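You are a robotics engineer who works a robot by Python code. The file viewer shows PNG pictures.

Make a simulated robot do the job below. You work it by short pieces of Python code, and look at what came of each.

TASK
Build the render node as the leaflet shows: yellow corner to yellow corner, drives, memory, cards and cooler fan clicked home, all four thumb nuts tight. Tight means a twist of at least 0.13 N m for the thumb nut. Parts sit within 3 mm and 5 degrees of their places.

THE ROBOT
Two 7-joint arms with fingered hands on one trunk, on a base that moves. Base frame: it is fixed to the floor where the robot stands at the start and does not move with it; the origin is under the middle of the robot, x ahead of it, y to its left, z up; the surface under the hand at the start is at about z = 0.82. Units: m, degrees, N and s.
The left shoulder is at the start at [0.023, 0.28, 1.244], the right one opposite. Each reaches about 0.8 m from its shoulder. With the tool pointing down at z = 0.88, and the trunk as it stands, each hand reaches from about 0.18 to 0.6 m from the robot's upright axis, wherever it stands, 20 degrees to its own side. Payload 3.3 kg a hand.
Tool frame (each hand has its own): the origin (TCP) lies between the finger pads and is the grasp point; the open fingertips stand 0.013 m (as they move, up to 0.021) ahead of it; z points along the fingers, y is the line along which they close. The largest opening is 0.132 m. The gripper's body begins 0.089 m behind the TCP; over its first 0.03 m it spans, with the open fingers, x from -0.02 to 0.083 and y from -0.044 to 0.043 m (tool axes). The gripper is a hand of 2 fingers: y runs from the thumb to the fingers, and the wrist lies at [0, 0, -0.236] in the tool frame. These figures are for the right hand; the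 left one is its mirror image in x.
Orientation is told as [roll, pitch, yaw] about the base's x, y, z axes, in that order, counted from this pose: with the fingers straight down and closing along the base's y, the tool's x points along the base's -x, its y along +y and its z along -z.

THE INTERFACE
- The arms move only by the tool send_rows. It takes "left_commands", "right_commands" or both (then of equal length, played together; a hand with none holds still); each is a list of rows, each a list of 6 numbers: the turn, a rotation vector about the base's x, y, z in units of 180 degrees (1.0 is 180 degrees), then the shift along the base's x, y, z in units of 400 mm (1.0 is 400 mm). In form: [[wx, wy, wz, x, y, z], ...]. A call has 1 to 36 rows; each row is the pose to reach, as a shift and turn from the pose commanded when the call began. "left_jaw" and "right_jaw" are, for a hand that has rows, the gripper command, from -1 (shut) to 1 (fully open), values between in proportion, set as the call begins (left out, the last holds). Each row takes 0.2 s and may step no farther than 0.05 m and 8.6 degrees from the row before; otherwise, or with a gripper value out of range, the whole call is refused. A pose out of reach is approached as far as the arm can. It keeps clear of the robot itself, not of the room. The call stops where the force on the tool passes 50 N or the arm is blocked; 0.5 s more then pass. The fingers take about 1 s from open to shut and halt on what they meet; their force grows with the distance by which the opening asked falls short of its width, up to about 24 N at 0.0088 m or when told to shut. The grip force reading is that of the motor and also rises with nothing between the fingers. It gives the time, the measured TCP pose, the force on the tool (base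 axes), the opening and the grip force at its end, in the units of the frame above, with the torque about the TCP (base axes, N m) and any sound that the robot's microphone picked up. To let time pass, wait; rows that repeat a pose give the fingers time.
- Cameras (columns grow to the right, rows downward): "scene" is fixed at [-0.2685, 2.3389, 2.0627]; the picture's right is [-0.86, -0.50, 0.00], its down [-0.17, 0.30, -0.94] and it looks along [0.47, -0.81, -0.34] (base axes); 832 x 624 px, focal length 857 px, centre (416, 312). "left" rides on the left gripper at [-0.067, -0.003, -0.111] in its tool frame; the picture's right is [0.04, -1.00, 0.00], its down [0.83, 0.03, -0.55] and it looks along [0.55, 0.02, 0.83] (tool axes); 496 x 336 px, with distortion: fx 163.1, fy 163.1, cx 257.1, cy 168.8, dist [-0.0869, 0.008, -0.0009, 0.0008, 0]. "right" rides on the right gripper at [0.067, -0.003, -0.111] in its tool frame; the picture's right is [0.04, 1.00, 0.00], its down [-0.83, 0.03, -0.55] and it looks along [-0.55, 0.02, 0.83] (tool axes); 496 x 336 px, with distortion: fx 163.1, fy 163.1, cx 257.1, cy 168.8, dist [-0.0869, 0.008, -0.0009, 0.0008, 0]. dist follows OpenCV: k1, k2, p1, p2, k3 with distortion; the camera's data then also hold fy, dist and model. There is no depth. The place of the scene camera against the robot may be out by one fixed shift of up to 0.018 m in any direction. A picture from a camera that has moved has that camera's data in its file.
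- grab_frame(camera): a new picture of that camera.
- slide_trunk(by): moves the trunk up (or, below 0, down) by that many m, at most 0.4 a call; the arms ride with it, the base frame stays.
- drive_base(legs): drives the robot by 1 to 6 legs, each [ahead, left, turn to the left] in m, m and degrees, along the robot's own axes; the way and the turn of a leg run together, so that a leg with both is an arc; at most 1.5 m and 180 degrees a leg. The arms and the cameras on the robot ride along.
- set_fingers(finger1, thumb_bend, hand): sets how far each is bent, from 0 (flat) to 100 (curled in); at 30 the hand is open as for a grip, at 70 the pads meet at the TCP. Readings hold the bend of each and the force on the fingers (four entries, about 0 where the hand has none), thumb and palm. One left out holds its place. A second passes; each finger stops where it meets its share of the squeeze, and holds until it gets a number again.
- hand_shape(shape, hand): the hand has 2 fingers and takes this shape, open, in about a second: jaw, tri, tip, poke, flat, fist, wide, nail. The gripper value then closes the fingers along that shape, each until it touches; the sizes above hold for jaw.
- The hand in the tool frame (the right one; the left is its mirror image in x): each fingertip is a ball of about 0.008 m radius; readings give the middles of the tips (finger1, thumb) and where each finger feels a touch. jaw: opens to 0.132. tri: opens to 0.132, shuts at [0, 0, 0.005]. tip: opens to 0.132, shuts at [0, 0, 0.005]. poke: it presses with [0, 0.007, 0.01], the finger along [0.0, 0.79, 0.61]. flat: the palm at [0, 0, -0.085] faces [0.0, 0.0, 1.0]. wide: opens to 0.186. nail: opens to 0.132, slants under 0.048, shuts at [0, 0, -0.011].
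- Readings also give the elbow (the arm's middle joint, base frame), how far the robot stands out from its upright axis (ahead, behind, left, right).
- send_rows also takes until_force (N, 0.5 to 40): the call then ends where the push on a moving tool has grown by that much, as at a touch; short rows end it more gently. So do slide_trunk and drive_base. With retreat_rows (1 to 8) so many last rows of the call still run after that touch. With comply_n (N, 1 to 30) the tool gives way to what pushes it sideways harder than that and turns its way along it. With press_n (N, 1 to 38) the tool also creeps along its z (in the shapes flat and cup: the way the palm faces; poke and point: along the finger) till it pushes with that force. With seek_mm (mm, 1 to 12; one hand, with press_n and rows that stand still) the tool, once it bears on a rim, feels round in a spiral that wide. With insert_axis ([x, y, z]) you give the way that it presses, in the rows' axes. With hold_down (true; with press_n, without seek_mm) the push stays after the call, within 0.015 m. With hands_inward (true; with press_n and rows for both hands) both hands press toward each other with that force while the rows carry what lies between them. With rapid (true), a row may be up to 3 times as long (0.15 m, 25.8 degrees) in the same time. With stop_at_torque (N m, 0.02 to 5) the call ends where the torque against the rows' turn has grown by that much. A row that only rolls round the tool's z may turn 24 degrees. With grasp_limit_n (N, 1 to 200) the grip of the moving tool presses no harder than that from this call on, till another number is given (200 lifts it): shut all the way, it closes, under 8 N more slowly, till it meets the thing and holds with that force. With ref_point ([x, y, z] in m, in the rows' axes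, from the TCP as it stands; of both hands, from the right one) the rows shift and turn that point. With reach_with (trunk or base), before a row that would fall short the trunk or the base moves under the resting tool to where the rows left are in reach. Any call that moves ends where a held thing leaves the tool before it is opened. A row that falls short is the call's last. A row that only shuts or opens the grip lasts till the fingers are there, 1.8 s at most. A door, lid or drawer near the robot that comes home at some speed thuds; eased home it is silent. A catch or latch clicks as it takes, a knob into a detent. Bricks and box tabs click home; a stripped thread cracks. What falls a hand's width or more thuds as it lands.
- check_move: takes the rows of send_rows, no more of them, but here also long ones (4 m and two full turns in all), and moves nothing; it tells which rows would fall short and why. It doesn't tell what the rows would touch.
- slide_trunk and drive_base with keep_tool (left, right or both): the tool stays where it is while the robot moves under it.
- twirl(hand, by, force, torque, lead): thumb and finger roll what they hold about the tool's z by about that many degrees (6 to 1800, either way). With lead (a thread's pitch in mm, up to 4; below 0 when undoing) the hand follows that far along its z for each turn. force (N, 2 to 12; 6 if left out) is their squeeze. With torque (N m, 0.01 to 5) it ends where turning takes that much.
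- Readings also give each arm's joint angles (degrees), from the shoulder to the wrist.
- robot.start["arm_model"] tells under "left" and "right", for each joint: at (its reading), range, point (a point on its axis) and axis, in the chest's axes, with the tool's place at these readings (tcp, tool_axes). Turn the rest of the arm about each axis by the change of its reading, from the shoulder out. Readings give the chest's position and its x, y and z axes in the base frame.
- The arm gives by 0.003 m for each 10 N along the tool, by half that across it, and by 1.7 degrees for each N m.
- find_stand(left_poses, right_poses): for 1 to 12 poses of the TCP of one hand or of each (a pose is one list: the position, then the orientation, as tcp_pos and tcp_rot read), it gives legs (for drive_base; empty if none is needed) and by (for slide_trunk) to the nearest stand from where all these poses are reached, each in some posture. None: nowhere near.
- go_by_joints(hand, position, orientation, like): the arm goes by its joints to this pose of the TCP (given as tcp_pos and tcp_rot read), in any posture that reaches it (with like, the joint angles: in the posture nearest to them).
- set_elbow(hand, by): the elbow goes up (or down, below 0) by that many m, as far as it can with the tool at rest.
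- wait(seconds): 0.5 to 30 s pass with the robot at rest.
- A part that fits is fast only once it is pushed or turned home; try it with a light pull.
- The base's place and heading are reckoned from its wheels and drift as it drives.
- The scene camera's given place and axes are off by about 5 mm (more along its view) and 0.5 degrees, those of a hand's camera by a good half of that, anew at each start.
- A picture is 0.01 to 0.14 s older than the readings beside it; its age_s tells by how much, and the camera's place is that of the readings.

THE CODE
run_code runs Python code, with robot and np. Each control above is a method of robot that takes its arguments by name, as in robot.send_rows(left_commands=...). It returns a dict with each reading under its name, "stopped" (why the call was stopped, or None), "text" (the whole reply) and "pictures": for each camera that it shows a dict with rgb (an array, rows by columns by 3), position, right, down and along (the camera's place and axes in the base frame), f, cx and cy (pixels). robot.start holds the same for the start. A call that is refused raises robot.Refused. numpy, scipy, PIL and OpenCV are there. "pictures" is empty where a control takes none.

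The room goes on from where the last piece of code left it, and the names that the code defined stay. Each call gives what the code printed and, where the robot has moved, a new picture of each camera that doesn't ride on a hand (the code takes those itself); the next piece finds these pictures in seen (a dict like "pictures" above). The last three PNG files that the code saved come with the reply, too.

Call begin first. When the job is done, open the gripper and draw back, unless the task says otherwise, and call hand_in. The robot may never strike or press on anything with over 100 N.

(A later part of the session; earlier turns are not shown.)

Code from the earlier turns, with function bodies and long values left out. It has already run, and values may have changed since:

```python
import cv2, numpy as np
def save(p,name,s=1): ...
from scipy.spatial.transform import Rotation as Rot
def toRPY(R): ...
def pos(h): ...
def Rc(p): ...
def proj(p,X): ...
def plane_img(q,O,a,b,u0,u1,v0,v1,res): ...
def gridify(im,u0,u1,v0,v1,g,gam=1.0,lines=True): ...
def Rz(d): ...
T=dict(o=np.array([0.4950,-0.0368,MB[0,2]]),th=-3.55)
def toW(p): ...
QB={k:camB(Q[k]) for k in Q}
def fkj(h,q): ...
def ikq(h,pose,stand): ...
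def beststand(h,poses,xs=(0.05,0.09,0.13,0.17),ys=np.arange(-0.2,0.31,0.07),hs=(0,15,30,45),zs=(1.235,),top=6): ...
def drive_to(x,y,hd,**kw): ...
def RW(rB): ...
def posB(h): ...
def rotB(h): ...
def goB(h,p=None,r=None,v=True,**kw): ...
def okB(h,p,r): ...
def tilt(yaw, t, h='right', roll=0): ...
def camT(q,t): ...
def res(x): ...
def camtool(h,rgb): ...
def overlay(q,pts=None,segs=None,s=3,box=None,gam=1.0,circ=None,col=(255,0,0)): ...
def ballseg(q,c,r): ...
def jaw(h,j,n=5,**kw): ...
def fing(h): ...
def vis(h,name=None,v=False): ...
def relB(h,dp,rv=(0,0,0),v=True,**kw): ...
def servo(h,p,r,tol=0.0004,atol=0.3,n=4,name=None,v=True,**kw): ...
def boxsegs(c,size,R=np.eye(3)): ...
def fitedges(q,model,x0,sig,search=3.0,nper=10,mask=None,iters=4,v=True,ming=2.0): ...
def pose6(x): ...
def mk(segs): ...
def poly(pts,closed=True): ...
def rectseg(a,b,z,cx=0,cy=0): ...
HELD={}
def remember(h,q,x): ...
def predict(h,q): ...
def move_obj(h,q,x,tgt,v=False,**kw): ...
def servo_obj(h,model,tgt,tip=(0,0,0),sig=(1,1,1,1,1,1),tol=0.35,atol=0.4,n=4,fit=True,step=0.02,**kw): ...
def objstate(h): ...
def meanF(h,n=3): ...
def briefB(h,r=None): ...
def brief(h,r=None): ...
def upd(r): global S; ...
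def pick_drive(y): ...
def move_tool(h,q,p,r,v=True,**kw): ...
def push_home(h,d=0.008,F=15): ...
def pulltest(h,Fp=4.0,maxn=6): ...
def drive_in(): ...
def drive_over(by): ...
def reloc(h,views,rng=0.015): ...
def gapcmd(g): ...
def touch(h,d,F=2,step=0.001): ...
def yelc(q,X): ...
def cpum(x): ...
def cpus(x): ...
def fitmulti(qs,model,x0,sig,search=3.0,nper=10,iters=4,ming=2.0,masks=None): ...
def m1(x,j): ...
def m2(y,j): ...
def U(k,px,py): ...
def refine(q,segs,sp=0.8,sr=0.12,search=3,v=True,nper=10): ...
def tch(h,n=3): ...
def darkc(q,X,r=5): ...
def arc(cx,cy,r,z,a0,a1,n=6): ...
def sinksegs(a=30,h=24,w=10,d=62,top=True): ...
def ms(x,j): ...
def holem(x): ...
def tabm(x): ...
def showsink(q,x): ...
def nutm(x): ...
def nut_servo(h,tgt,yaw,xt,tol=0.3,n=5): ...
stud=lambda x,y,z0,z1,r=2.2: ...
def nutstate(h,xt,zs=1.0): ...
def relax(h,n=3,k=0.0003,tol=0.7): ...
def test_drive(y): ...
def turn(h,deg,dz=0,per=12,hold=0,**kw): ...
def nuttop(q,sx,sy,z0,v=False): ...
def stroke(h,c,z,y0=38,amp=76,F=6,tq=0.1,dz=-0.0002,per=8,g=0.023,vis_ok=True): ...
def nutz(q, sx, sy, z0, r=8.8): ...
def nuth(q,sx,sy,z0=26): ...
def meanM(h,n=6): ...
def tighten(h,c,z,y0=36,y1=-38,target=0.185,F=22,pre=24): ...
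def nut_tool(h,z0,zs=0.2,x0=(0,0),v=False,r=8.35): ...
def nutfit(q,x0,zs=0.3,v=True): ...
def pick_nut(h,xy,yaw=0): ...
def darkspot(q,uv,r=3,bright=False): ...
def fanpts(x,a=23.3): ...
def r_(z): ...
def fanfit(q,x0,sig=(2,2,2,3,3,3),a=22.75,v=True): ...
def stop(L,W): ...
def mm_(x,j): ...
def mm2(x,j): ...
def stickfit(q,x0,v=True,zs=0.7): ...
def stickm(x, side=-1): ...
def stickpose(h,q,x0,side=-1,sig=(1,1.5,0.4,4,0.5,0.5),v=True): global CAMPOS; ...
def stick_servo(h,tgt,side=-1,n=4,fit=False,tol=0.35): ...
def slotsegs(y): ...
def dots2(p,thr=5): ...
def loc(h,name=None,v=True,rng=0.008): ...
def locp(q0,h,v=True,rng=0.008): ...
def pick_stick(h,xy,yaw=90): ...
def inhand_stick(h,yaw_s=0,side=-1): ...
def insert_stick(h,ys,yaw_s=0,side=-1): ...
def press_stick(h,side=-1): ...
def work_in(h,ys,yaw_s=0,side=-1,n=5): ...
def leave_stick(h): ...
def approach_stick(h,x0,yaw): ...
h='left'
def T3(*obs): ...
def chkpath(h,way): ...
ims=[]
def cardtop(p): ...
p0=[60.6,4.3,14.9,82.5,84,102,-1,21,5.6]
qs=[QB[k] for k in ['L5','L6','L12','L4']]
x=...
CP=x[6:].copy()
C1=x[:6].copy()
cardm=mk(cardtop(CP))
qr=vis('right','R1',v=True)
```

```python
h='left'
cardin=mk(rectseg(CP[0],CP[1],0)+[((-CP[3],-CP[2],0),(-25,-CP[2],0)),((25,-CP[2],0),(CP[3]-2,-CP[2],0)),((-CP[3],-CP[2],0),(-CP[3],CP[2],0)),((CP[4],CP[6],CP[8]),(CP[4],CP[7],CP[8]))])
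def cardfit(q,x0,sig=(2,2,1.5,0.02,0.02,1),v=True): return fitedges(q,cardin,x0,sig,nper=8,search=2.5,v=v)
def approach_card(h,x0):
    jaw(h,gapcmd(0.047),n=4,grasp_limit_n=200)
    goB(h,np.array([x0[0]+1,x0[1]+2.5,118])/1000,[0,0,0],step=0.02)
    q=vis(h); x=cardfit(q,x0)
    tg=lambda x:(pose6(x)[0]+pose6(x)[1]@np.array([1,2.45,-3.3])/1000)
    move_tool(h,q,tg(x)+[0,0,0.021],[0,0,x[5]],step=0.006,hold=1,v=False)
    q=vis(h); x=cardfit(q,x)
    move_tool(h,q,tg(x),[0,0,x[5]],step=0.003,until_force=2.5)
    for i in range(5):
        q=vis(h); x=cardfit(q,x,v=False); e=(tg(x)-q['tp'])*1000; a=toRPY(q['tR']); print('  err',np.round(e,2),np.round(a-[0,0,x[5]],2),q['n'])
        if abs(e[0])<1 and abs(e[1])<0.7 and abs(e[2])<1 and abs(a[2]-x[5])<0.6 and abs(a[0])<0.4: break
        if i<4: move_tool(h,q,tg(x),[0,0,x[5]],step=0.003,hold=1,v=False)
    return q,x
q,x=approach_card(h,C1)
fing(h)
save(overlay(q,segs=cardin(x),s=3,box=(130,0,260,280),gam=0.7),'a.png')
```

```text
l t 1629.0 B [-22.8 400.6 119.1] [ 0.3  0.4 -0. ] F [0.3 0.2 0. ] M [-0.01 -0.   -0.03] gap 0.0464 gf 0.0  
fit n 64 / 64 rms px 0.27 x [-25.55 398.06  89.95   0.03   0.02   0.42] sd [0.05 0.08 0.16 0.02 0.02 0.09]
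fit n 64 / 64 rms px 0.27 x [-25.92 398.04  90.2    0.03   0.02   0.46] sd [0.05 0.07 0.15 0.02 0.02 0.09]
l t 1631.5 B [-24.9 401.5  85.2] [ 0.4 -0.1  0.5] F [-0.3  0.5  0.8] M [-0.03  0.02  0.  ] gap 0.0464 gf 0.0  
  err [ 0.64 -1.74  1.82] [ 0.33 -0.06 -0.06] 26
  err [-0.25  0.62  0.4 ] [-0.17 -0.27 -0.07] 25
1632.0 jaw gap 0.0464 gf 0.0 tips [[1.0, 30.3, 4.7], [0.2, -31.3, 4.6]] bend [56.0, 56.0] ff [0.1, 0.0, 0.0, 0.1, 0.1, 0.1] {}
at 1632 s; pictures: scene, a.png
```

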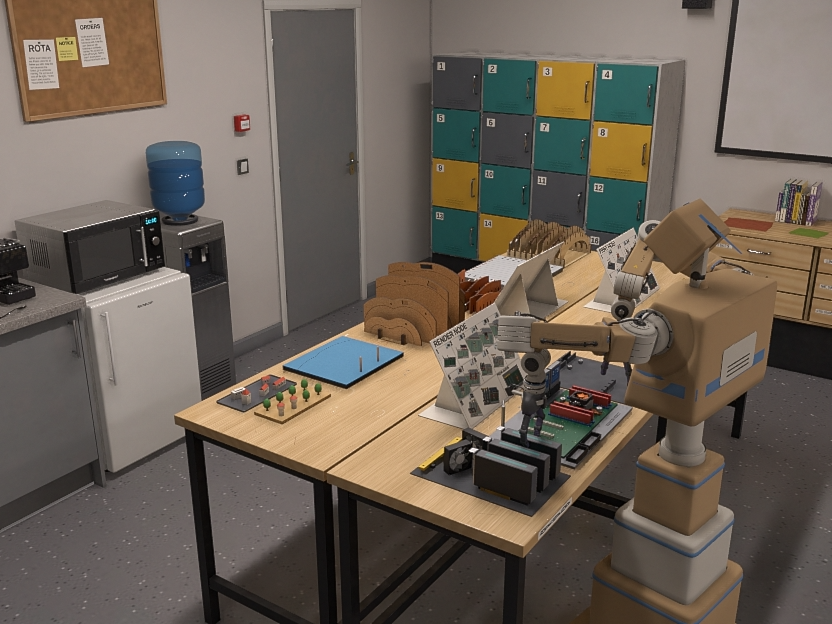

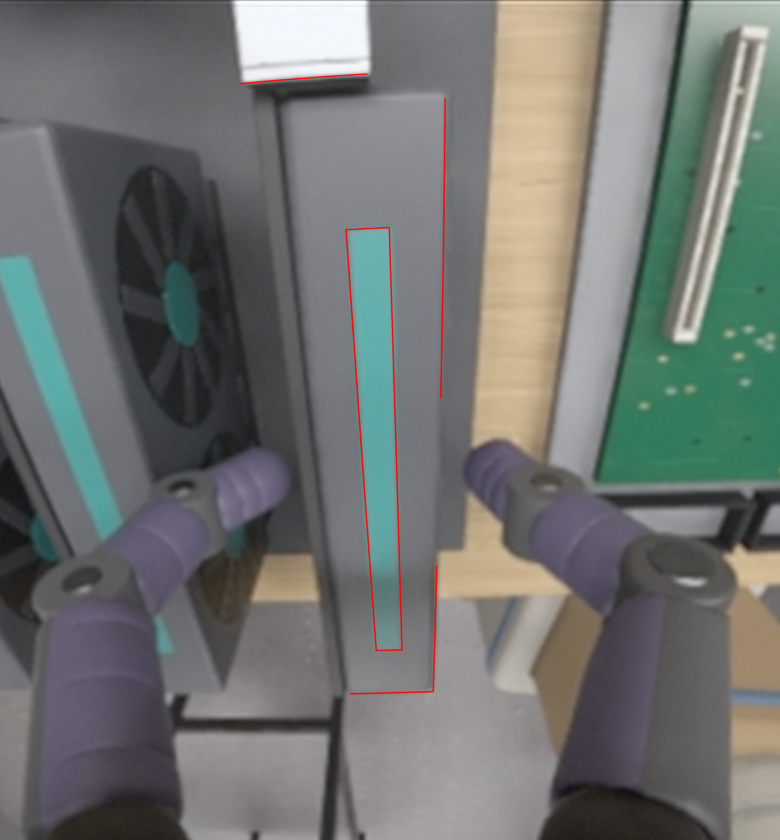

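```python
x_before=x.copy()
jaw(h,-1,n=6,grasp_limit_n=20); tch(h,3); briefB(h)
q=vis(h); x=cardfit(q,x,sig=(1,1,1,0.02,1,1))
relB(h,[0,0,0.012],step=0.002,hold=1); print(meanF(h,5),meanM(h,5)); tch(h,2)
q=vis(h); x=cardfit(q,x+[0,0,11,0,0,0],sig=(1,1,1.5,0.02,2,1)); print(q['tp'],toRPY(q['tR']))
save(overlay(q,segs=cardin(x),s=3,box=(130,0,260,280),gam=0.7),'a.png')
```

```text
t 1636.5 touch [[0.3, 18.1, 5.1], [-0.0, -18.0, 4.1]] gap 0.0321 ff [17.3, 0.0, 0.0, 0.1, 17.4, 0.0] tips [[-0.3, 23.1, 4.6], [0.3, -22.1, 4.2]]
l t 1636.5 B [-23.1 399.4  86.9] [-0.3 -0.4  0.5] F [-0.6  0.1  0.7] M [-0.02 -0.01  0.  ] gap 0.0321 gf 20.6  
fit n 64 / 64 rms px 0.32 x [-25.52 398.11  90.43   0.03  -0.38   0.57] sd [0.05 0.07 0.2  0.02 0.19 0.08]
l t 1638.3 B [-22.8 399.6 100.1] [-0.3 -0.4  0.5] F [ 0.  -0.3 -3.6] M [0. 0. 0.] gap 0.0321 gf 19.4  
[-0.24  0.18 -4.  ] (array([-0.01 , -0.008,  0.004]), array([-0.52, -0.14, -3.98]))
t 1641.9 touch [[0.0, 17.8, 4.9], [-0.3, -17.6, 3.6]] gap 0.0321 ff [17.5, 0.0, 0.0, 0.0, 17.4, 0.0] tips [[-0.3, 23.1, 4.6], [0.3, -22.1, 4.2]]
fit n 64 / 64 rms px 0.29 x [-24.9  398.74 104.33   0.03  -0.48   0.59] sd [0.05 0.06 0.2  0.02 0.19 0.08]
[-0.0235  0.4005  0.1   ] [-0.1772 -0.2682  0.4736]
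at 1642 s; pictures: scene, a.png
```

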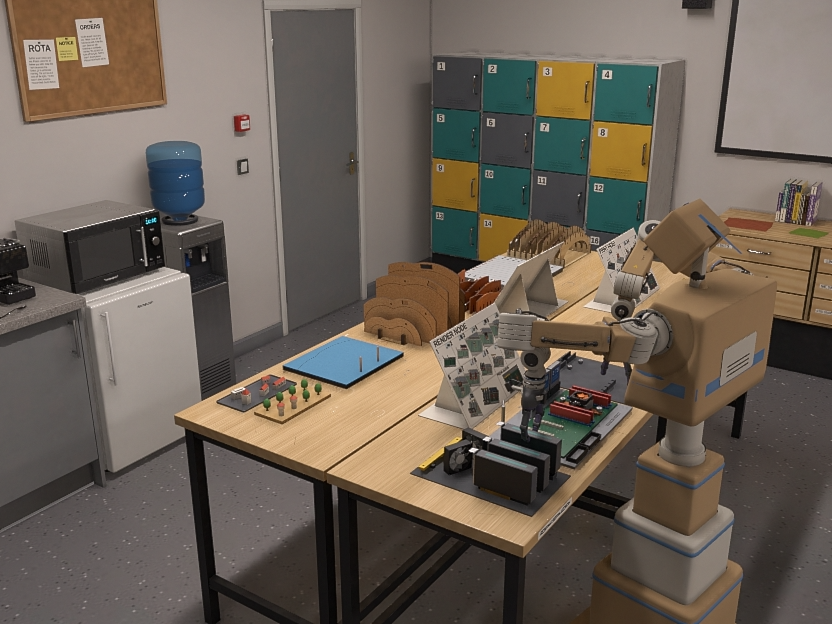

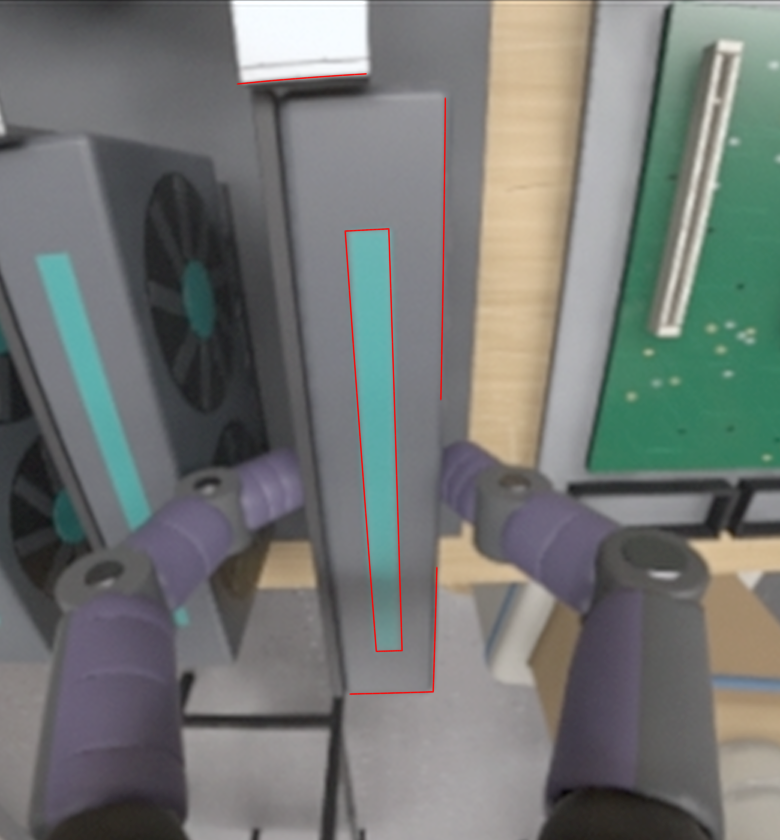

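```python
x=x.copy(); x[3]=toRPY(q['tR'])[0]+0.2; remember(h,q,x)
goB(h,np.array([-24,400,140])/1000,[0,0,0],step=0.01)
goB(h,np.array([-24,160,140])/1000,[0,0,0],step=0.015); tch(h,1)
goB(h,np.array([10,142,140])/1000,[0,0,0],step=0.008,until_force=3)
q=vis(h); x=predict(h,q); x=cardfit(q,x,sig=(1,1,1,0.02,1,1)); remember(h,q,x)
qr=vis('right','R2',v=True)
def cardbox(x):
    sg=[((-83,-14.9,0),(83,-14.9,0)),((-83,-14.9,-91.5),(83,-14.9,-91.5)),((-83,-14.9,0),(-83,-14.9,-91.5)),((83,-14.9,0),(83,-14.9,-91.5)),((-83.7,19.8,0),(-83.7,19.8,-91.5)),((-83,-14.9,0),(-83.7,19.8,0)),((-83,-14.9,-91.5),(-83.7,19.8,-91.5))]
    sg+=[((-24,15.8,-103),(65.3,15.8,-103))]
    for cx in(-42,41):
        t=np.linspace(0,2*np.pi,13); sg+=poly([(cx+12.3*np.cos(a),-16.2,-45.7+12.3*np.sin(a)) for a in t],False)
    return mk(sg)(x)
c=proj(qr,pose6(x)[0]+[0,0,-0.05])[0]
save(np.hstack([overlay(qr,s=6,box=(int(c[0])-70,int(c[1])-55,140,110),gam=0.6),overlay(qr,segs=cardbox(x),s=6,box=(int(c[0])-70,int(c[1])-55,140,110),gam=0.6)]),'a.png')
save(q,'b.png',2)
```

```text
l t 1643.3 B [-25.7 399.5 139.2] [-0.   0.4 -0. ] F [ 0.3 -0.3 -4.8] M [ 0.   -0.02  0.01] gap 0.0321 gf 20.1  
l t 1647.6 B [-22.5 159.5 141.8] [-0.2 -0.1 -0. ] F [ 0.4  0.2 -4. ] M [-0.03 -0.   -0.01] gap 0.0321 gf 20.3  
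t 1648.1 touch [[0.1, 16.8, 5.3], [0.5, -18.5, 3.8]] gap 0.0321 ff [17.5, 0.0, 0.0, 0.0, 17.4, 0.0] tips [[-0.3, 23.1, 4.6], [0.3, -22.1, 4.2]]
l t 1650.0 B [ 10.6 141.4 138.3] [ 0.1 -0.1 -0.1] F [-0.5 -1.1 -3.5] M [-0.02  0.02  0.02] gap 0.0321 gf 20.3  
fit n 60 / 64 rms px 0.3 x [  7.47 141.42 142.55   0.17  -0.93  -0.04] sd [0.04 0.07 0.19 0.02 0.16 0.09]
pnp n 12 / 24 rms 0.359 dC mm [-1.64  1.4   0.59] drot [0.05 0.03 0.  ]
at 1650 s; pictures: scene, a.png, b.png
```

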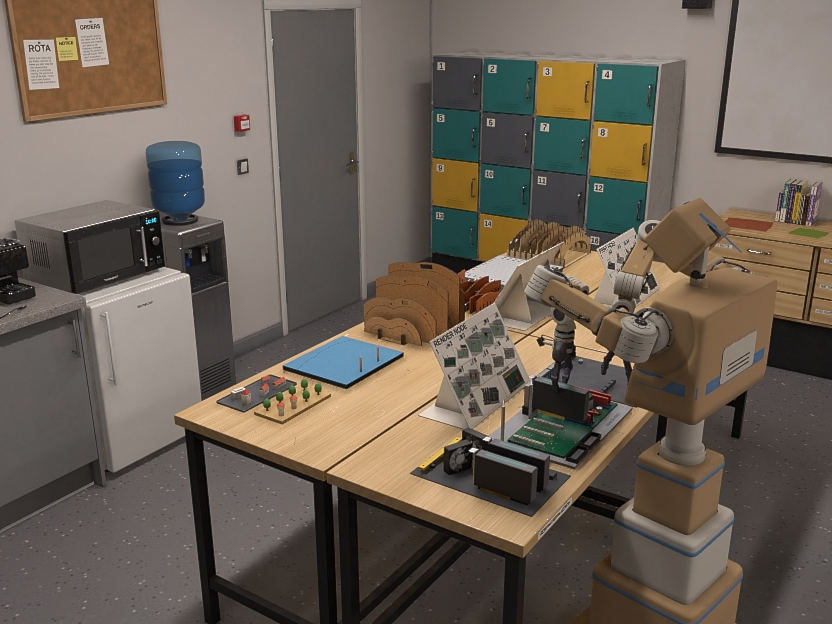

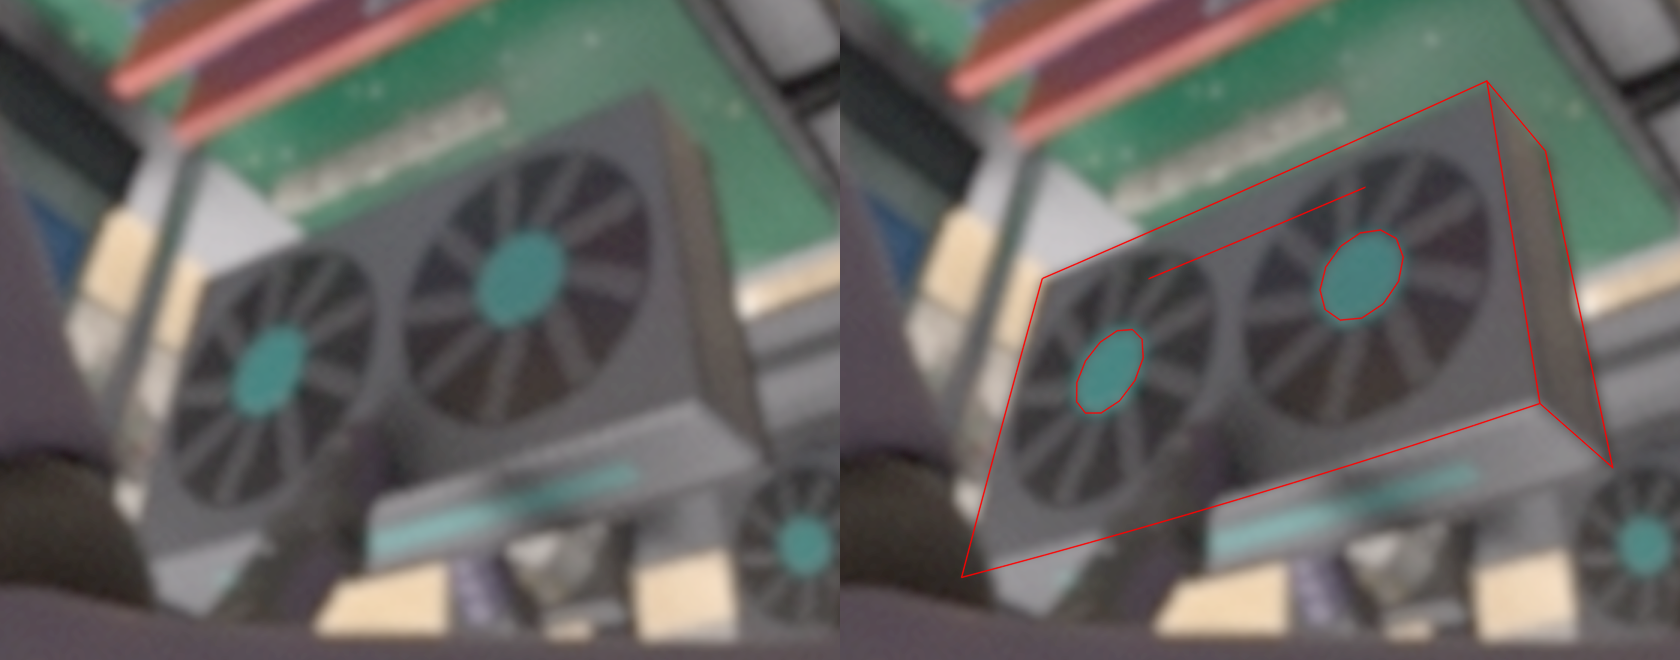

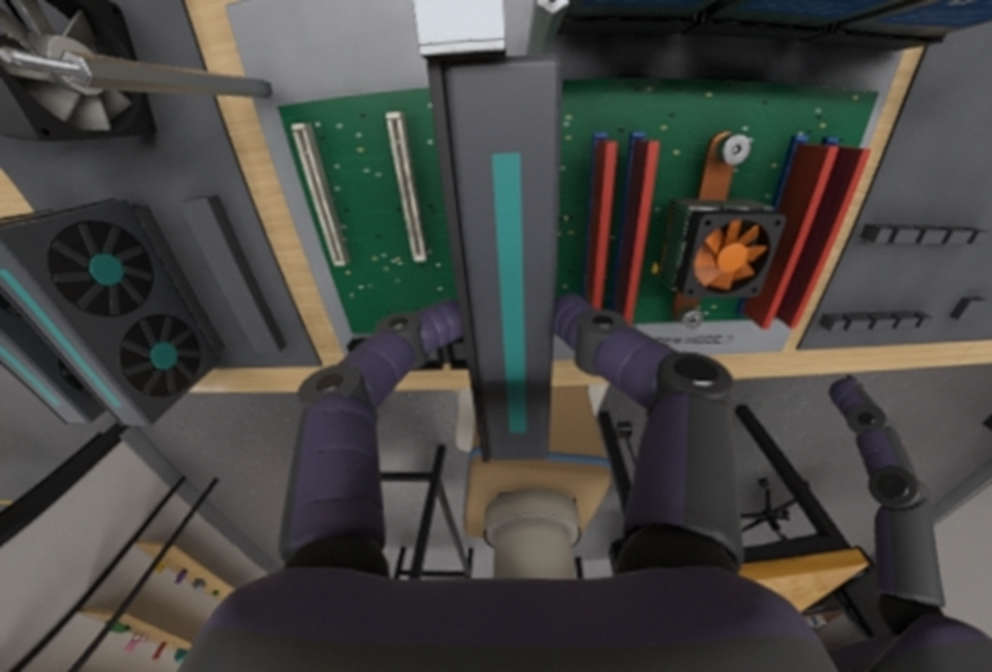

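```python
def cardside(x,hb=89.0):
    sg=[((-83,-14.9,0),(-20,-14.9,0)),((-83,-14.9,-hb),(0,-14.9,-hb)),((0,-14.9,-hb),(83,-14.9,-hb)),((-83,-14.9,0),(-83,-14.9,-hb)),((-83.7,19.8,0),(-83.7,19.8,-91.5))]
    for cx in(-41.7,41.3):
        t=np.linspace(0,2*np.pi,9); sg+=poly([(cx+13*np.cos(a),-16.2,-45.0+13*np.sin(a)) for a in t],False)
    return mk(sg)(x)
def cardroll(x,v=True):
    qr=vis('right')
    xr=fitedges(qr,cardside,x,[1.0,1.0,1.0,2,0.1,0.1],nper=6,search=2.5,v=v); return qr,xr
for i in range(2): qr,xr=cardroll(x)
CT0=np.array([0,15.8,-103.0])+[20.6,0,0]
def card_servo(h,ys,ztop,n=5,tol=0.5,dx=0,dy=0):
    tgt=[18.9+dx,ys-15.8+dy,ztop,0,0,0]
    for i in range(n+1):
        q=vis(h); x=predict(h,q); x=cardfit(q,x,sig=(0.5,0.5,0.3,0.02,1,0.5),v=False); remember(h,q,x)
        c,R=pose6(x); ct,Rt=pose6(tgt); e=(ct+Rt@CT0/1000-c-R@CT0/1000)*1000; ea=Rot.from_matrix(Rt@R.T).as_rotvec(degrees=True)
        print(' n',q['n'],'tip err',np.round(e,2),'ang',np.round(ea,2))
        if i==n or (np.abs(e[:2]).max()<tol and abs(e[2])<1.5 and np.abs(ea).max()<0.45): break
        if np.abs(ea).max()<0.35 : r=relB(h,e/1000,hold=1,step=0.006,v=False)
        else: r=move_obj(h,q,x,tgt,hold=1,step=0.006,astep=2)
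        if r['stopped']: break
    return q,x
q,x=card_servo(h,150.1,135,n=1)
q,x=card_servo(h,150.1,119,n=4,tol=0.6)
qr,xr=cardroll(x); print(np.round(x,2))
c=proj(qr,pose6(x)[0]+[0,0,-0.05])[0]
save(np.hstack([overlay(qr,s=6,box=(int(c[0])-70,int(c[1])-55,140,110),gam=0.6),overlay(qr,segs=cardside(xr),s=6,box=(int(c[0])-70,int(c[1])-55,140,110),gam=0.6)]),'a.png')
save(q,'b.png',2)
```

```text
fit n 124 / 126 rms px 0.41 x [  7.67 141.73 141.9   -0.51  -0.71  -0.11] sd [0.31 0.55 0.35 0.35 0.15 0.11]
fit n 120 / 126 rms px 0.34 x [  7.67 142.03 142.15  -1.27  -0.26  -0.02] sd [0.29 0.54 0.34 0.37 0.16 0.09]
 n 33 tip err [ 9.6  -7.33 -8.01] ang [-0.18  0.99  0.09]
 n 28 tip err [-0.68  0.05 -1.01] ang [-0.31  0.21  0.13]
 n 28 tip err [ -0.58   0.08 -16.96] ang [-0.31  0.15  0.13]
 n 30 tip err [-1.5  -0.28  0.55] ang [-0.34  0.31  0.32]
 n 31 tip err [ 0.39  0.27 -0.11] ang [-0.37  0.08  0.27]
fit n 124 / 126 rms px 0.37 x [ 18.9  133.39 117.7   -0.05   0.19  -0.28] sd [0.36 0.55 0.41 0.37 0.16 0.09]
[ 18.29 133.47 118.98   0.37  -0.08  -0.27]
at 1653 s; pictures: scene, a.png, b.png
```

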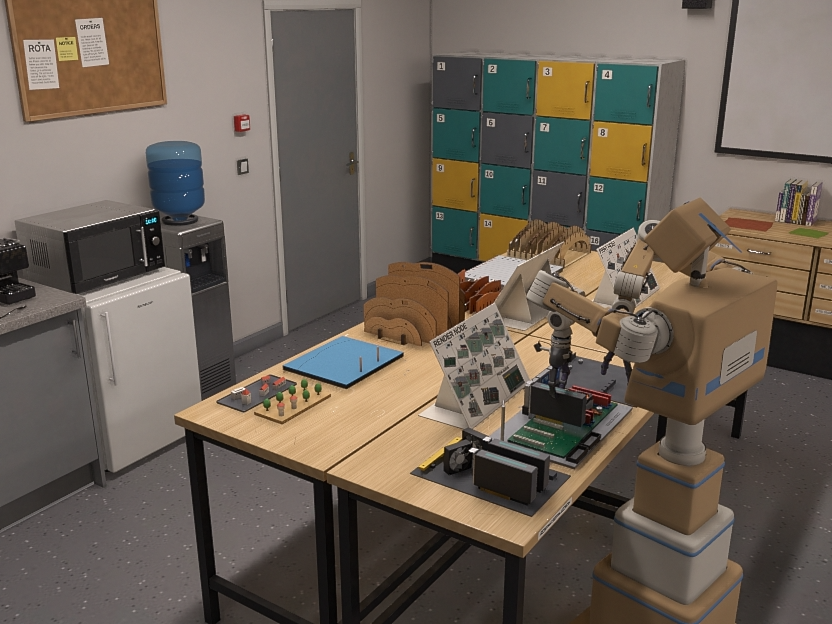

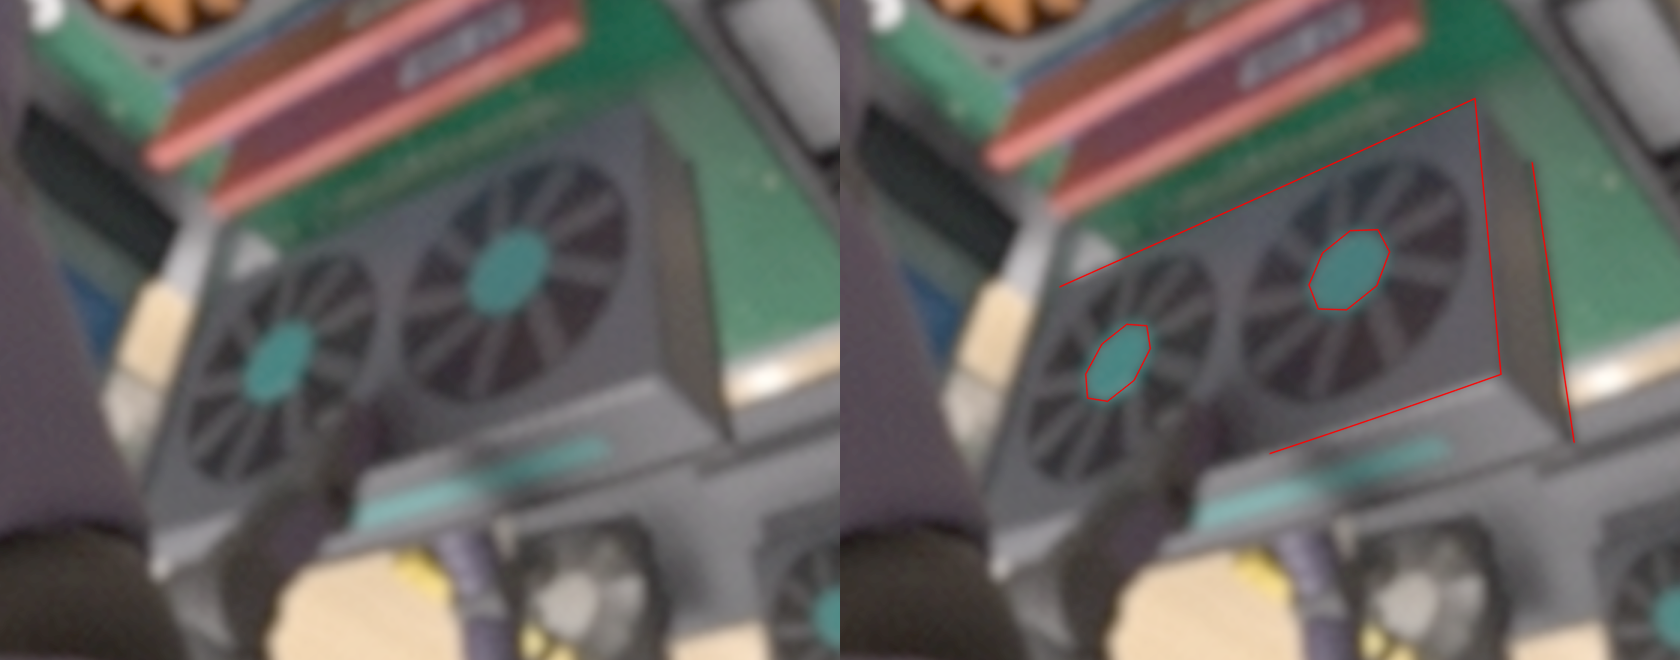

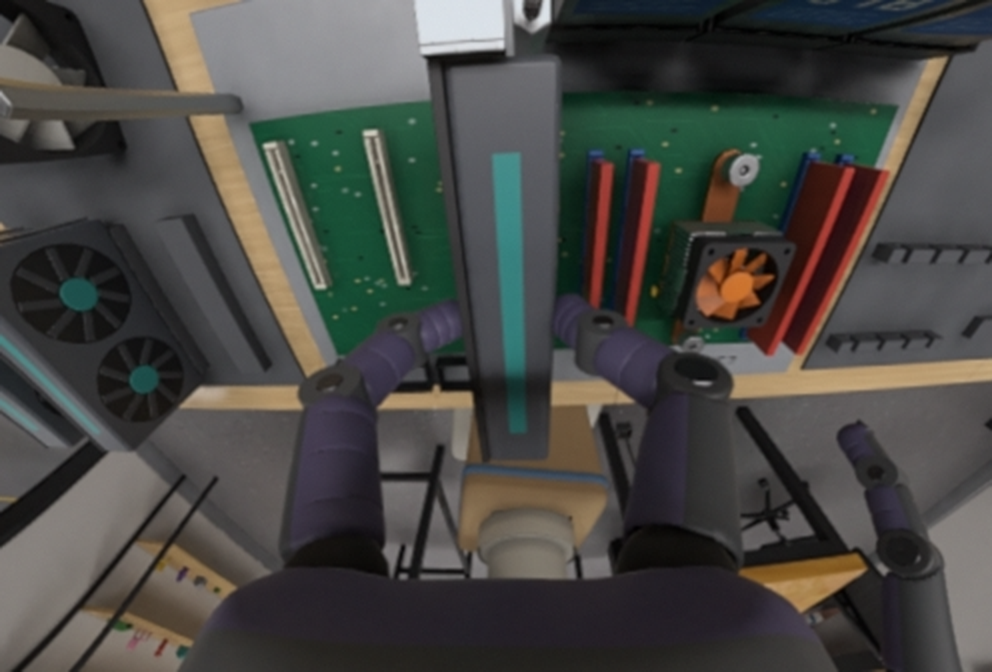

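```python
def cardstate(h):
    q=vis(h); x=predict(h,q); x=cardfit(q,x,sig=(0.7,0.7,0.7,0.02,2,0.7),v=False)
    F=meanF(h,3); m,_=meanM(h,4); print('  card',np.round(x,2),'n',q['n'],'F',F,'M',np.round(Rz(-T['th'])@m,3)); return q,x
relB(h,[0,0,-0.016],step=0.0008,until_force=2.5)
q,x=cardstate(h); qr,xr=cardroll(x)
```

```text
l t 1655.4 B [ 19.  134.4 109.8] [ 0.1  0.7 -0.1] F [ 0.9 -0.3 -4.2] M [ 0.04 -0.01 -0.03] gap 0.0321 gf 20.4 STOP stopped in row 10 (left hand): the force on the tool changed by as much as was asked; the commanded pose now l 
  card [ 16.86 133.4  113.73   0.33  -0.08  -0.15] n 29 F [-0.15  0.26 -3.93] M [ 0.013 -0.002  0.   ]
fit n 117 / 126 rms px 0.43 x [ 17.54 134.32 112.5   -1.09   0.17  -0.14] sd [0.37 0.67 0.5  0.49 0.18 0.09]
at 1657 s; pictures: scene
```

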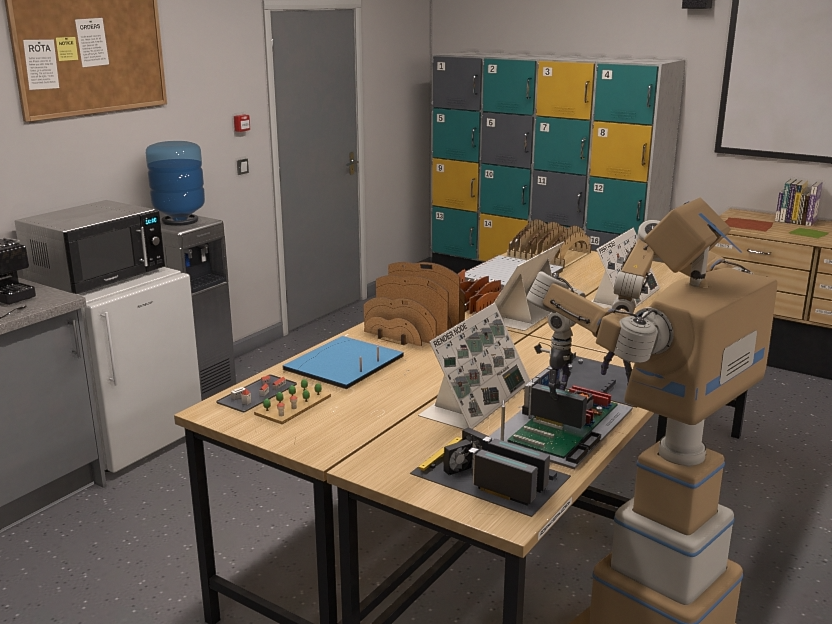

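```python
remember(h,q,x)
q,x=card_servo(h,150.1,115,n=4,tol=0.5,dy=0.6,dx=0.3)
relB(h,[0,0,-0.012],step=0.0007,until_force=2.5)
q,x=cardstate(h); qr,xr=cardroll(x)
```

```text
n 31 tip err [2.19 1.01 1.18] ang [-0.33  0.02  0.18]
 n 31 tip err [-0.15  0.19  0.51] ang [-0.37  0.59  0.22]
 n 30 tip err [ 0.56  0.6  -0.03] ang [ 0.17 -0.59 -0.29]
 n 33 tip err [ 0.57 -0.55  0.59] ang [-0.02 -0.22  0.21]
 n 32 tip err [-0.92 -0.32 -0.51] ang [-0.1   0.13  0.09]
l t 1662.0 B [ 22.4 136.5 109.5] [-0.2  1.2 -0.1] F [-0.3 -0.2 -3.1] M [ 0.    0.   -0.01] gap 0.0321 gf 19.9 STOP stopped in row 9 (left hand): the force on the tool changed by as much as was asked; the commanded pose now li 
  card [ 19.96 134.44 112.44   0.02  -0.02  -0.1 ] n 29 F [ 0.24 -0.19 -3.79] M [-0.001 -0.023  0.005]
fit n 120 / 126 rms px 0.42 x [ 20.65 134.59 111.94  -1.43   0.66  -0.14] sd [0.35 0.6  0.46 0.48 0.2  0.1 ]
at 1664 s; pictures: scene
```

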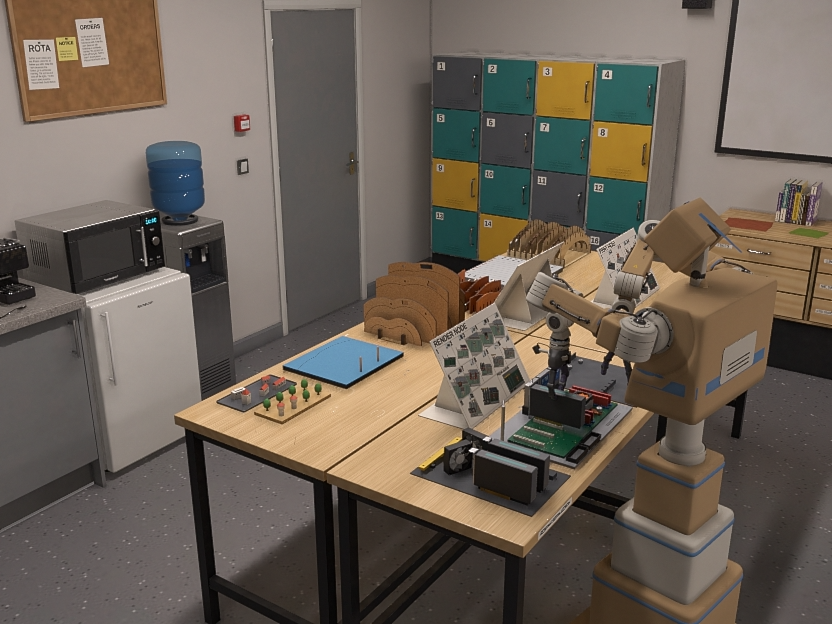

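```python
relB(h,[-0.0007,0,0],hold=1,v=False)
q,x=cardstate(h)
relB(h,[0,0,-0.010],step=0.0006,until_force=4)
q,x=cardstate(h); qr,xr=cardroll(x)
```

```text
card [ 20.1  134.36 112.51   0.06   0.13  -0.17] n 30 F [-0.07 -0.31 -3.42] M [-0.007 -0.003 -0.012]
l t 1670.1 B [ 21.  135.1 101.1] [ 0.   0.9 -0. ] F [ 0.4 -0.4 -2.9] M [-0.12 -0.01  0.02] gap 0.0321 gf 19.7 STOP stopped in row 17 (left hand): the force on the tool changed by as much as was asked; the commanded pose now l 
  card [ 18.8  135.26 104.04   0.15  -0.48   0.39] n 33 F [-0.89 -0.73 -2.79] M [-0.071  0.005  0.03 ]
fit n 125 / 126 rms px 0.41 x [ 19.35 135.56 103.53  -2.26  -0.13   0.35] sd [0.37 0.59 0.47 0.47 0.21 0.1 ]
at 1672 s; pictures: scene
```

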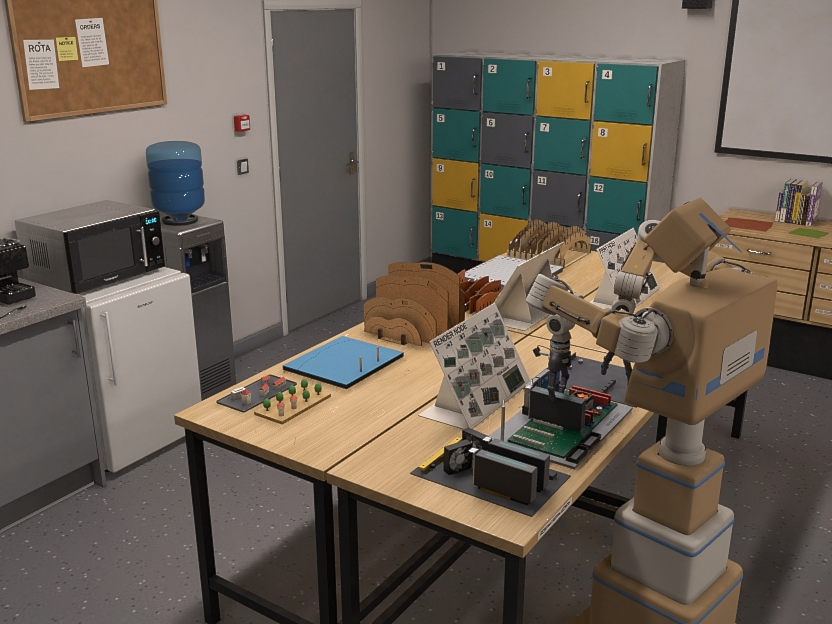

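```python
relB(h,[0,-0.0008,0],hold=1,v=False)
for F in (6,9):
    r=relB(h,[0,0,-0.006],step=0.0006,until_force=F)
    q,x=cardstate(h)
    if r.get('heard'): break
qr,xr=cardroll(x)
```

```text
l t 1674.2 B [ 22.7 135.2 100.3] [ 0.1  0.8 -0. ] F [-1.4 -0.7 -1.8] M [ 0.01 -0.02  0.05] gap 0.0321 gf 20.1 STOP stopped in row 6 (left hand): the force on the tool changed by as much as was asked; the commanded pose now li 
  card [ 19.56 133.92 104.16   0.28  -0.6    0.15] n 34 F [ 0.44 -0.39 -2.13] M [-0.022 -0.002  0.   ]
   *** heard: snap at 1678.2
l t 1678.2 B [ 21.5 134.7 100.2] [ 0.1  0.9 -0.1] F [-0.5 -0.2 -0.8] M [-0.01 -0.   -0.03] gap 0.0321 gf 20.2 STOP stopped in row 8 (left hand): the force on the tool changed by as much as was asked; the commanded pose now li HEARD snap
  card [ 19.08 132.83 104.23   0.32  -0.49   0.04] n 32 F [ 0.28 -1.54 -1.13] M [-0.007 -0.013 -0.015]
fit n 119 / 126 rms px 0.33 x [ 19.59 134.86 102.87  -2.93   0.21   0.09] sd [0.42 0.75 0.59 0.51 0.21 0.11]
at 1680 s; pictures: scene
```

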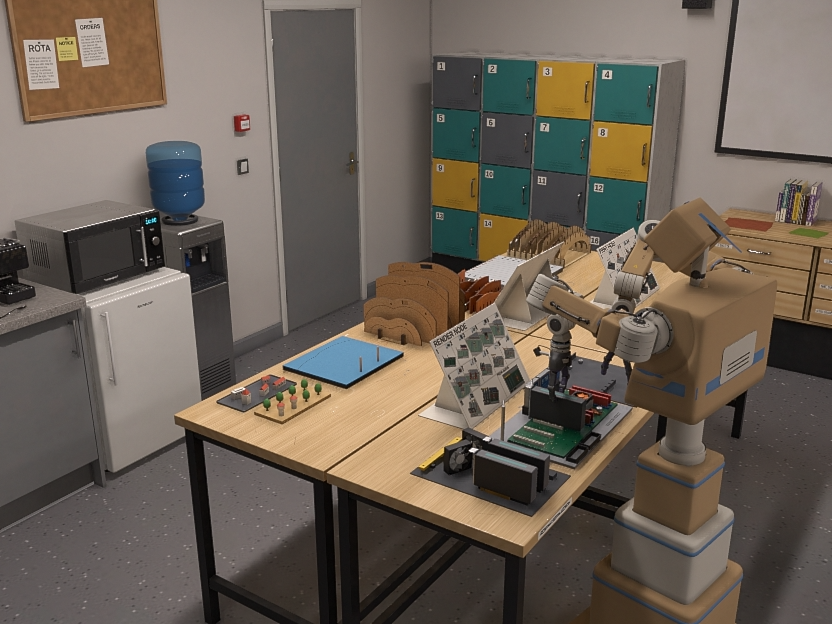

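```python
jaw(h,gapcmd(0.045),n=4); briefB(h); fing(h)
q=vis(h); CS1=cardfit(q,x,sig=(1,1,1,0.02,1,1))
relB(h,[0,0,0.03],step=0.005,until_force=3)
relB(h,[-0.02,0.01,0.03],step=0.015)
goB(h,np.array([0,200,160])/1000,[0,0,0],step=0.02)
q=vis(h,'L15'); save(q,'a.png',2)
x=fitedges(q,cardm,CS1,(1,1,1,0.02,1,1),nper=8,search=2.5)
```

```text
l t 1681.7 B [ 21.5 136.2  99. ] [ 0.1  0.8 -0. ] F [0.4 0.6 0. ] M [-0.01 -0.03  0.  ] gap 0.0458 gf 0.0  
1681.7 jaw gap 0.0458 gf 0.0 tips [[0.2, 30.1, 5.3], [-0.7, -30.5, 4.9]] bend [57.0, 56.0] ff [0.0, 0.0, 0.0, 0.0, 0.0, 0.0] {}
fit n 63 / 64 rms px 0.39 x [ 18.99 132.58 104.41   0.32  -0.59  -0.18] sd [0.04 0.07 0.18 0.02 0.16 0.09]
l t 1683.3 B [ 21.3 136.2 130.9] [ 0.   0.8 -0. ] F [ 0.6 -0.4 -0.3] M [ 0.03 -0.02  0.01] gap 0.0458 gf 0.1  
l t 1684.3 B [  0.5 146.5 161.5] [ 0.   0.7 -0. ] F [-0.1  0.6  0.3] M [-0.02  0.01 -0.01] gap 0.0458 gf 0.1  
l t 1685.4 B [ -0.4 199.5 157.8] [-0.3  0.1 -0.1] F [-0.3  0.5 -0.4] M [0.   0.   0.01] gap 0.0459 gf 0.2  
fit n 45 / 80 rms px 0.25 x [ 19.09 132.91 104.4    0.32   0.23  -0.37] sd [0.13 0.21 0.49 0.02 0.57 0.23]
at 1685 s; pictures: scene, a.png
```

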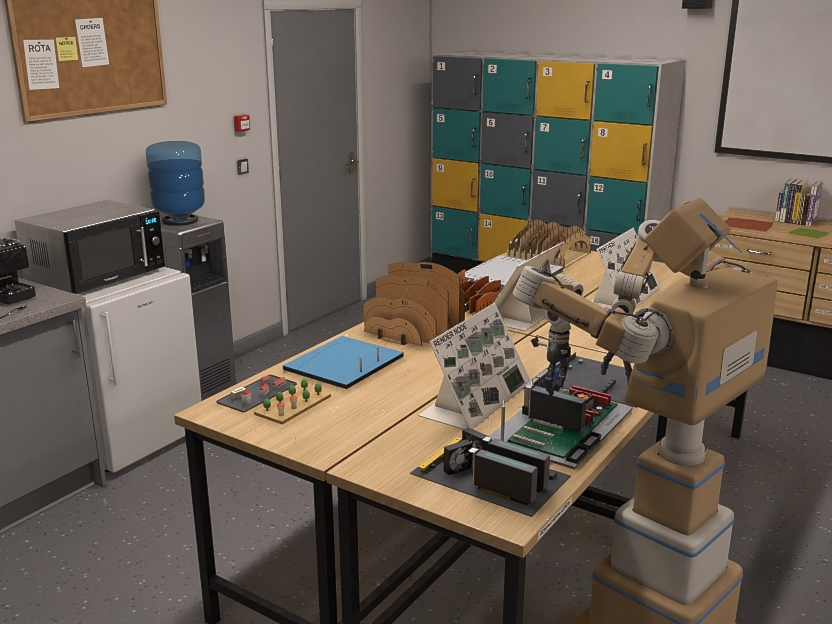

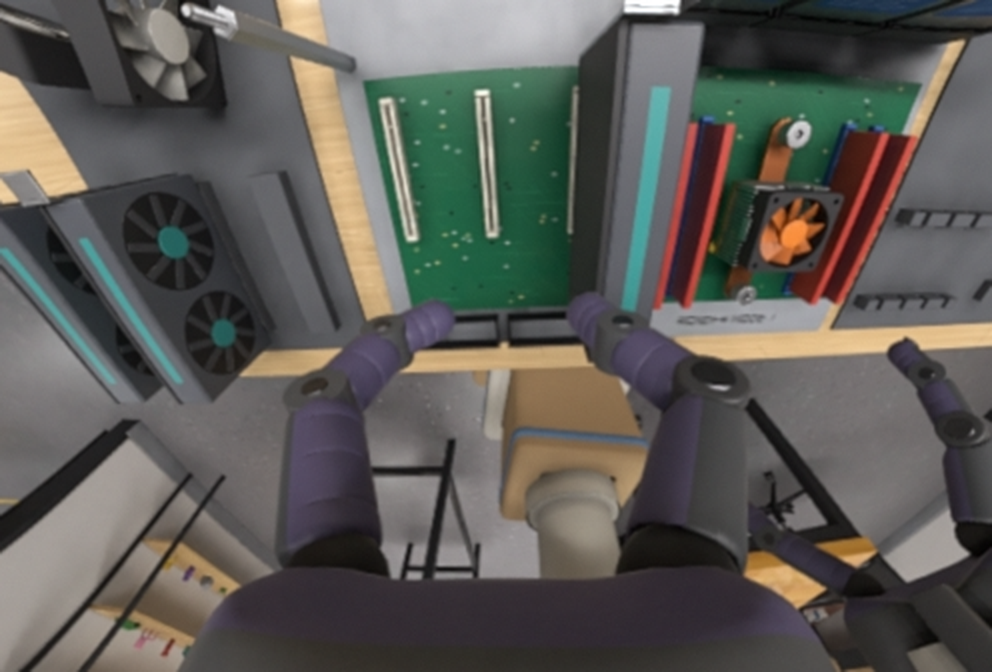

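```python
def approach_card(h,x0,dep=0.8):
    jaw(h,gapcmd(0.046),n=4,grasp_limit_n=200)
    goB(h,np.array([x0[0]+1,x0[1]+2.5,118])/1000,[0,0,0],step=0.02)
    q=vis(h); x=cardfit(q,x0)
    tg=lambda x:(pose6(x)[0]+pose6(x)[1]@np.array([1,2.45,-dep])/1000)
    move_tool(h,q,tg(x)+[0,0,0.019],[0,0,x[5]],step=0.006,hold=1,v=False)
    q=vis(h); x=cardfit(q,x)
    move_tool(h,q,tg(x),[0,0,x[5]],step=0.003,until_force=2.5)
    for i in range(5):
        q=vis(h); x=cardfit(q,x,v=False); e=(tg(x)-q['tp'])*1000; a=toRPY(q['tR']); print('  err',np.round(e,2),np.round(a-[0,0,x[5]],2),q['n'])
        if abs(e[0])<1 and abs(e[1])<0.7 and abs(e[2])<1 and abs(a[2]-x[5])<0.6 and abs(a[0])<0.4: break
        if i<4: move_tool(h,q,tg(x),[0,0,x[5]],step=0.003,hold=1,v=False)
    assert abs(e[1])<1.6 and abs(e[2])<1.8
    return q,x
def grip_card(h,x):
    jaw(h,-1,n=6,grasp_limit_n=20); tch(h,2); briefB(h)
    q=vis(h); x=cardfit(q,x,sig=(1,1,1,0.02,1,1)); x[3]=0; remember(h,q,x)
    relB(h,[0,0,0.012],step=0.002,hold=1); print(meanF(h,4)); tch(h,1)
    q=vis(h); x=cardfit(q,predict(h,q),sig=(1,1,1.5,0.02,2,1)); remember(h,q,x); print('in hand',np.round(HELD[h][0]*1000,1))
    return q,x
goB(h,np.array([-24,380,150])/1000,[0,0,0],step=0.03)
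goB(h,np.array([-24,475,140])/1000,[0,0,0],step=0.03)
q,x=approach_card(h,np.array([-26.2,473.0,89.6,0,0,0.2]))
q,x=grip_card(h,x)
save(overlay(q,segs=cardin(x),s=3,box=(130,0,260,280),gam=0.7),'a.png')
```

```text
l t 1687.4 B [-22.8 380.8 151.5] [0.2 0.1 0.1] F [-0.6  0.7  0.4] M [ 0.01 -0.01  0.01] gap 0.0459 gf 0.0  
l t 1688.7 B [-22.7 476.7 140.5] [-0.1  0.  -0.1] F [ 0.4  0.3 -1.2] M [ 0.02 -0.03  0.01] gap 0.0459 gf 0.0  
l t 1691.4 B [-26.1 473.9 116.2] [-0.   0.1  0.1] F [-0.1 -1.6  0.4] M [-0.03 -0.01 -0.01] gap 0.0463 gf 0.0  
fit n 63 / 64 rms px 0.27 x [-25.62 471.89  89.64   0.    -0.     0.41] sd [0.05 0.07 0.2  0.02 0.02 0.1 ]
fit n 64 / 64 rms px 0.26 x [-24.26 472.36  89.61   0.    -0.     0.47] sd [0.05 0.07 0.2  0.02 0.02 0.08]
l t 1693.8 B [-23.6 473.6  87.7] [-0.1 -0.3  0.5] F [ 0.  -0.2 -0.1] M [0.01 0.   0.01] gap 0.0463 gf 0.0  
  err [-0.52  0.81  1.03] [-0.12 -0.42 -0.01] -8
  err [-0.09 -0.49 -0.33] [-0.51  0.05  0.14] -8
  err [ 0.26 -0.29  0.32] [ 0.15 -0.   -0.02] -8
t 1698.0 touch [[0.2, 19.0, 4.5], [-0.1, -17.2, 4.2]] gap 0.0324 ff [17.6, 0.1, 0.0, 0.0, 18.0, 0.1] tips [[0.1, 23.8, 4.9], [-0.6, -22.0, 4.0]]
l t 1698.0 B [-23.9 475.4  89.4] [ 0.2 -0.1  0.5] F [ 0.7 -1.   0.2] M [-0.02 -0.01  0.01] gap 0.0324 gf 19.9  
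fit n 63 / 64 rms px 0.33 x [-25.33 473.98  89.45   0.    -0.39   0.56] sd [0.05 0.07 0.19 0.02 0.18 0.08]
l t 1699.5 B [-23.4 474.8 100.2] [ 0.2 -0.1  0.5] F [ 0.8  0.7 -3.2] M [-0.02 -0.   -0.02] gap 0.0324 gf 20.2  
[-0.05  0.08 -4.16]
t 1700.9 touch [[0.2, 18.6, 4.2], [0.2, -16.4, 4.3]] gap 0.0324 ff [17.6, 0.0, 0.0, 0.0, 17.4, 0.0] tips [[0.1, 23.8, 4.9], [-0.6, -22.0, 4.0]]
fit n 64 / 64 rms px 0.3 x [-25.21 474.06 100.73   0.08  -0.47   0.56] sd [0.05 0.07 0.19 0.02 0.18 0.08]
in hand [ 0.7 -1.2 -1.5]
at 1701 s; pictures: scene, a.png
```

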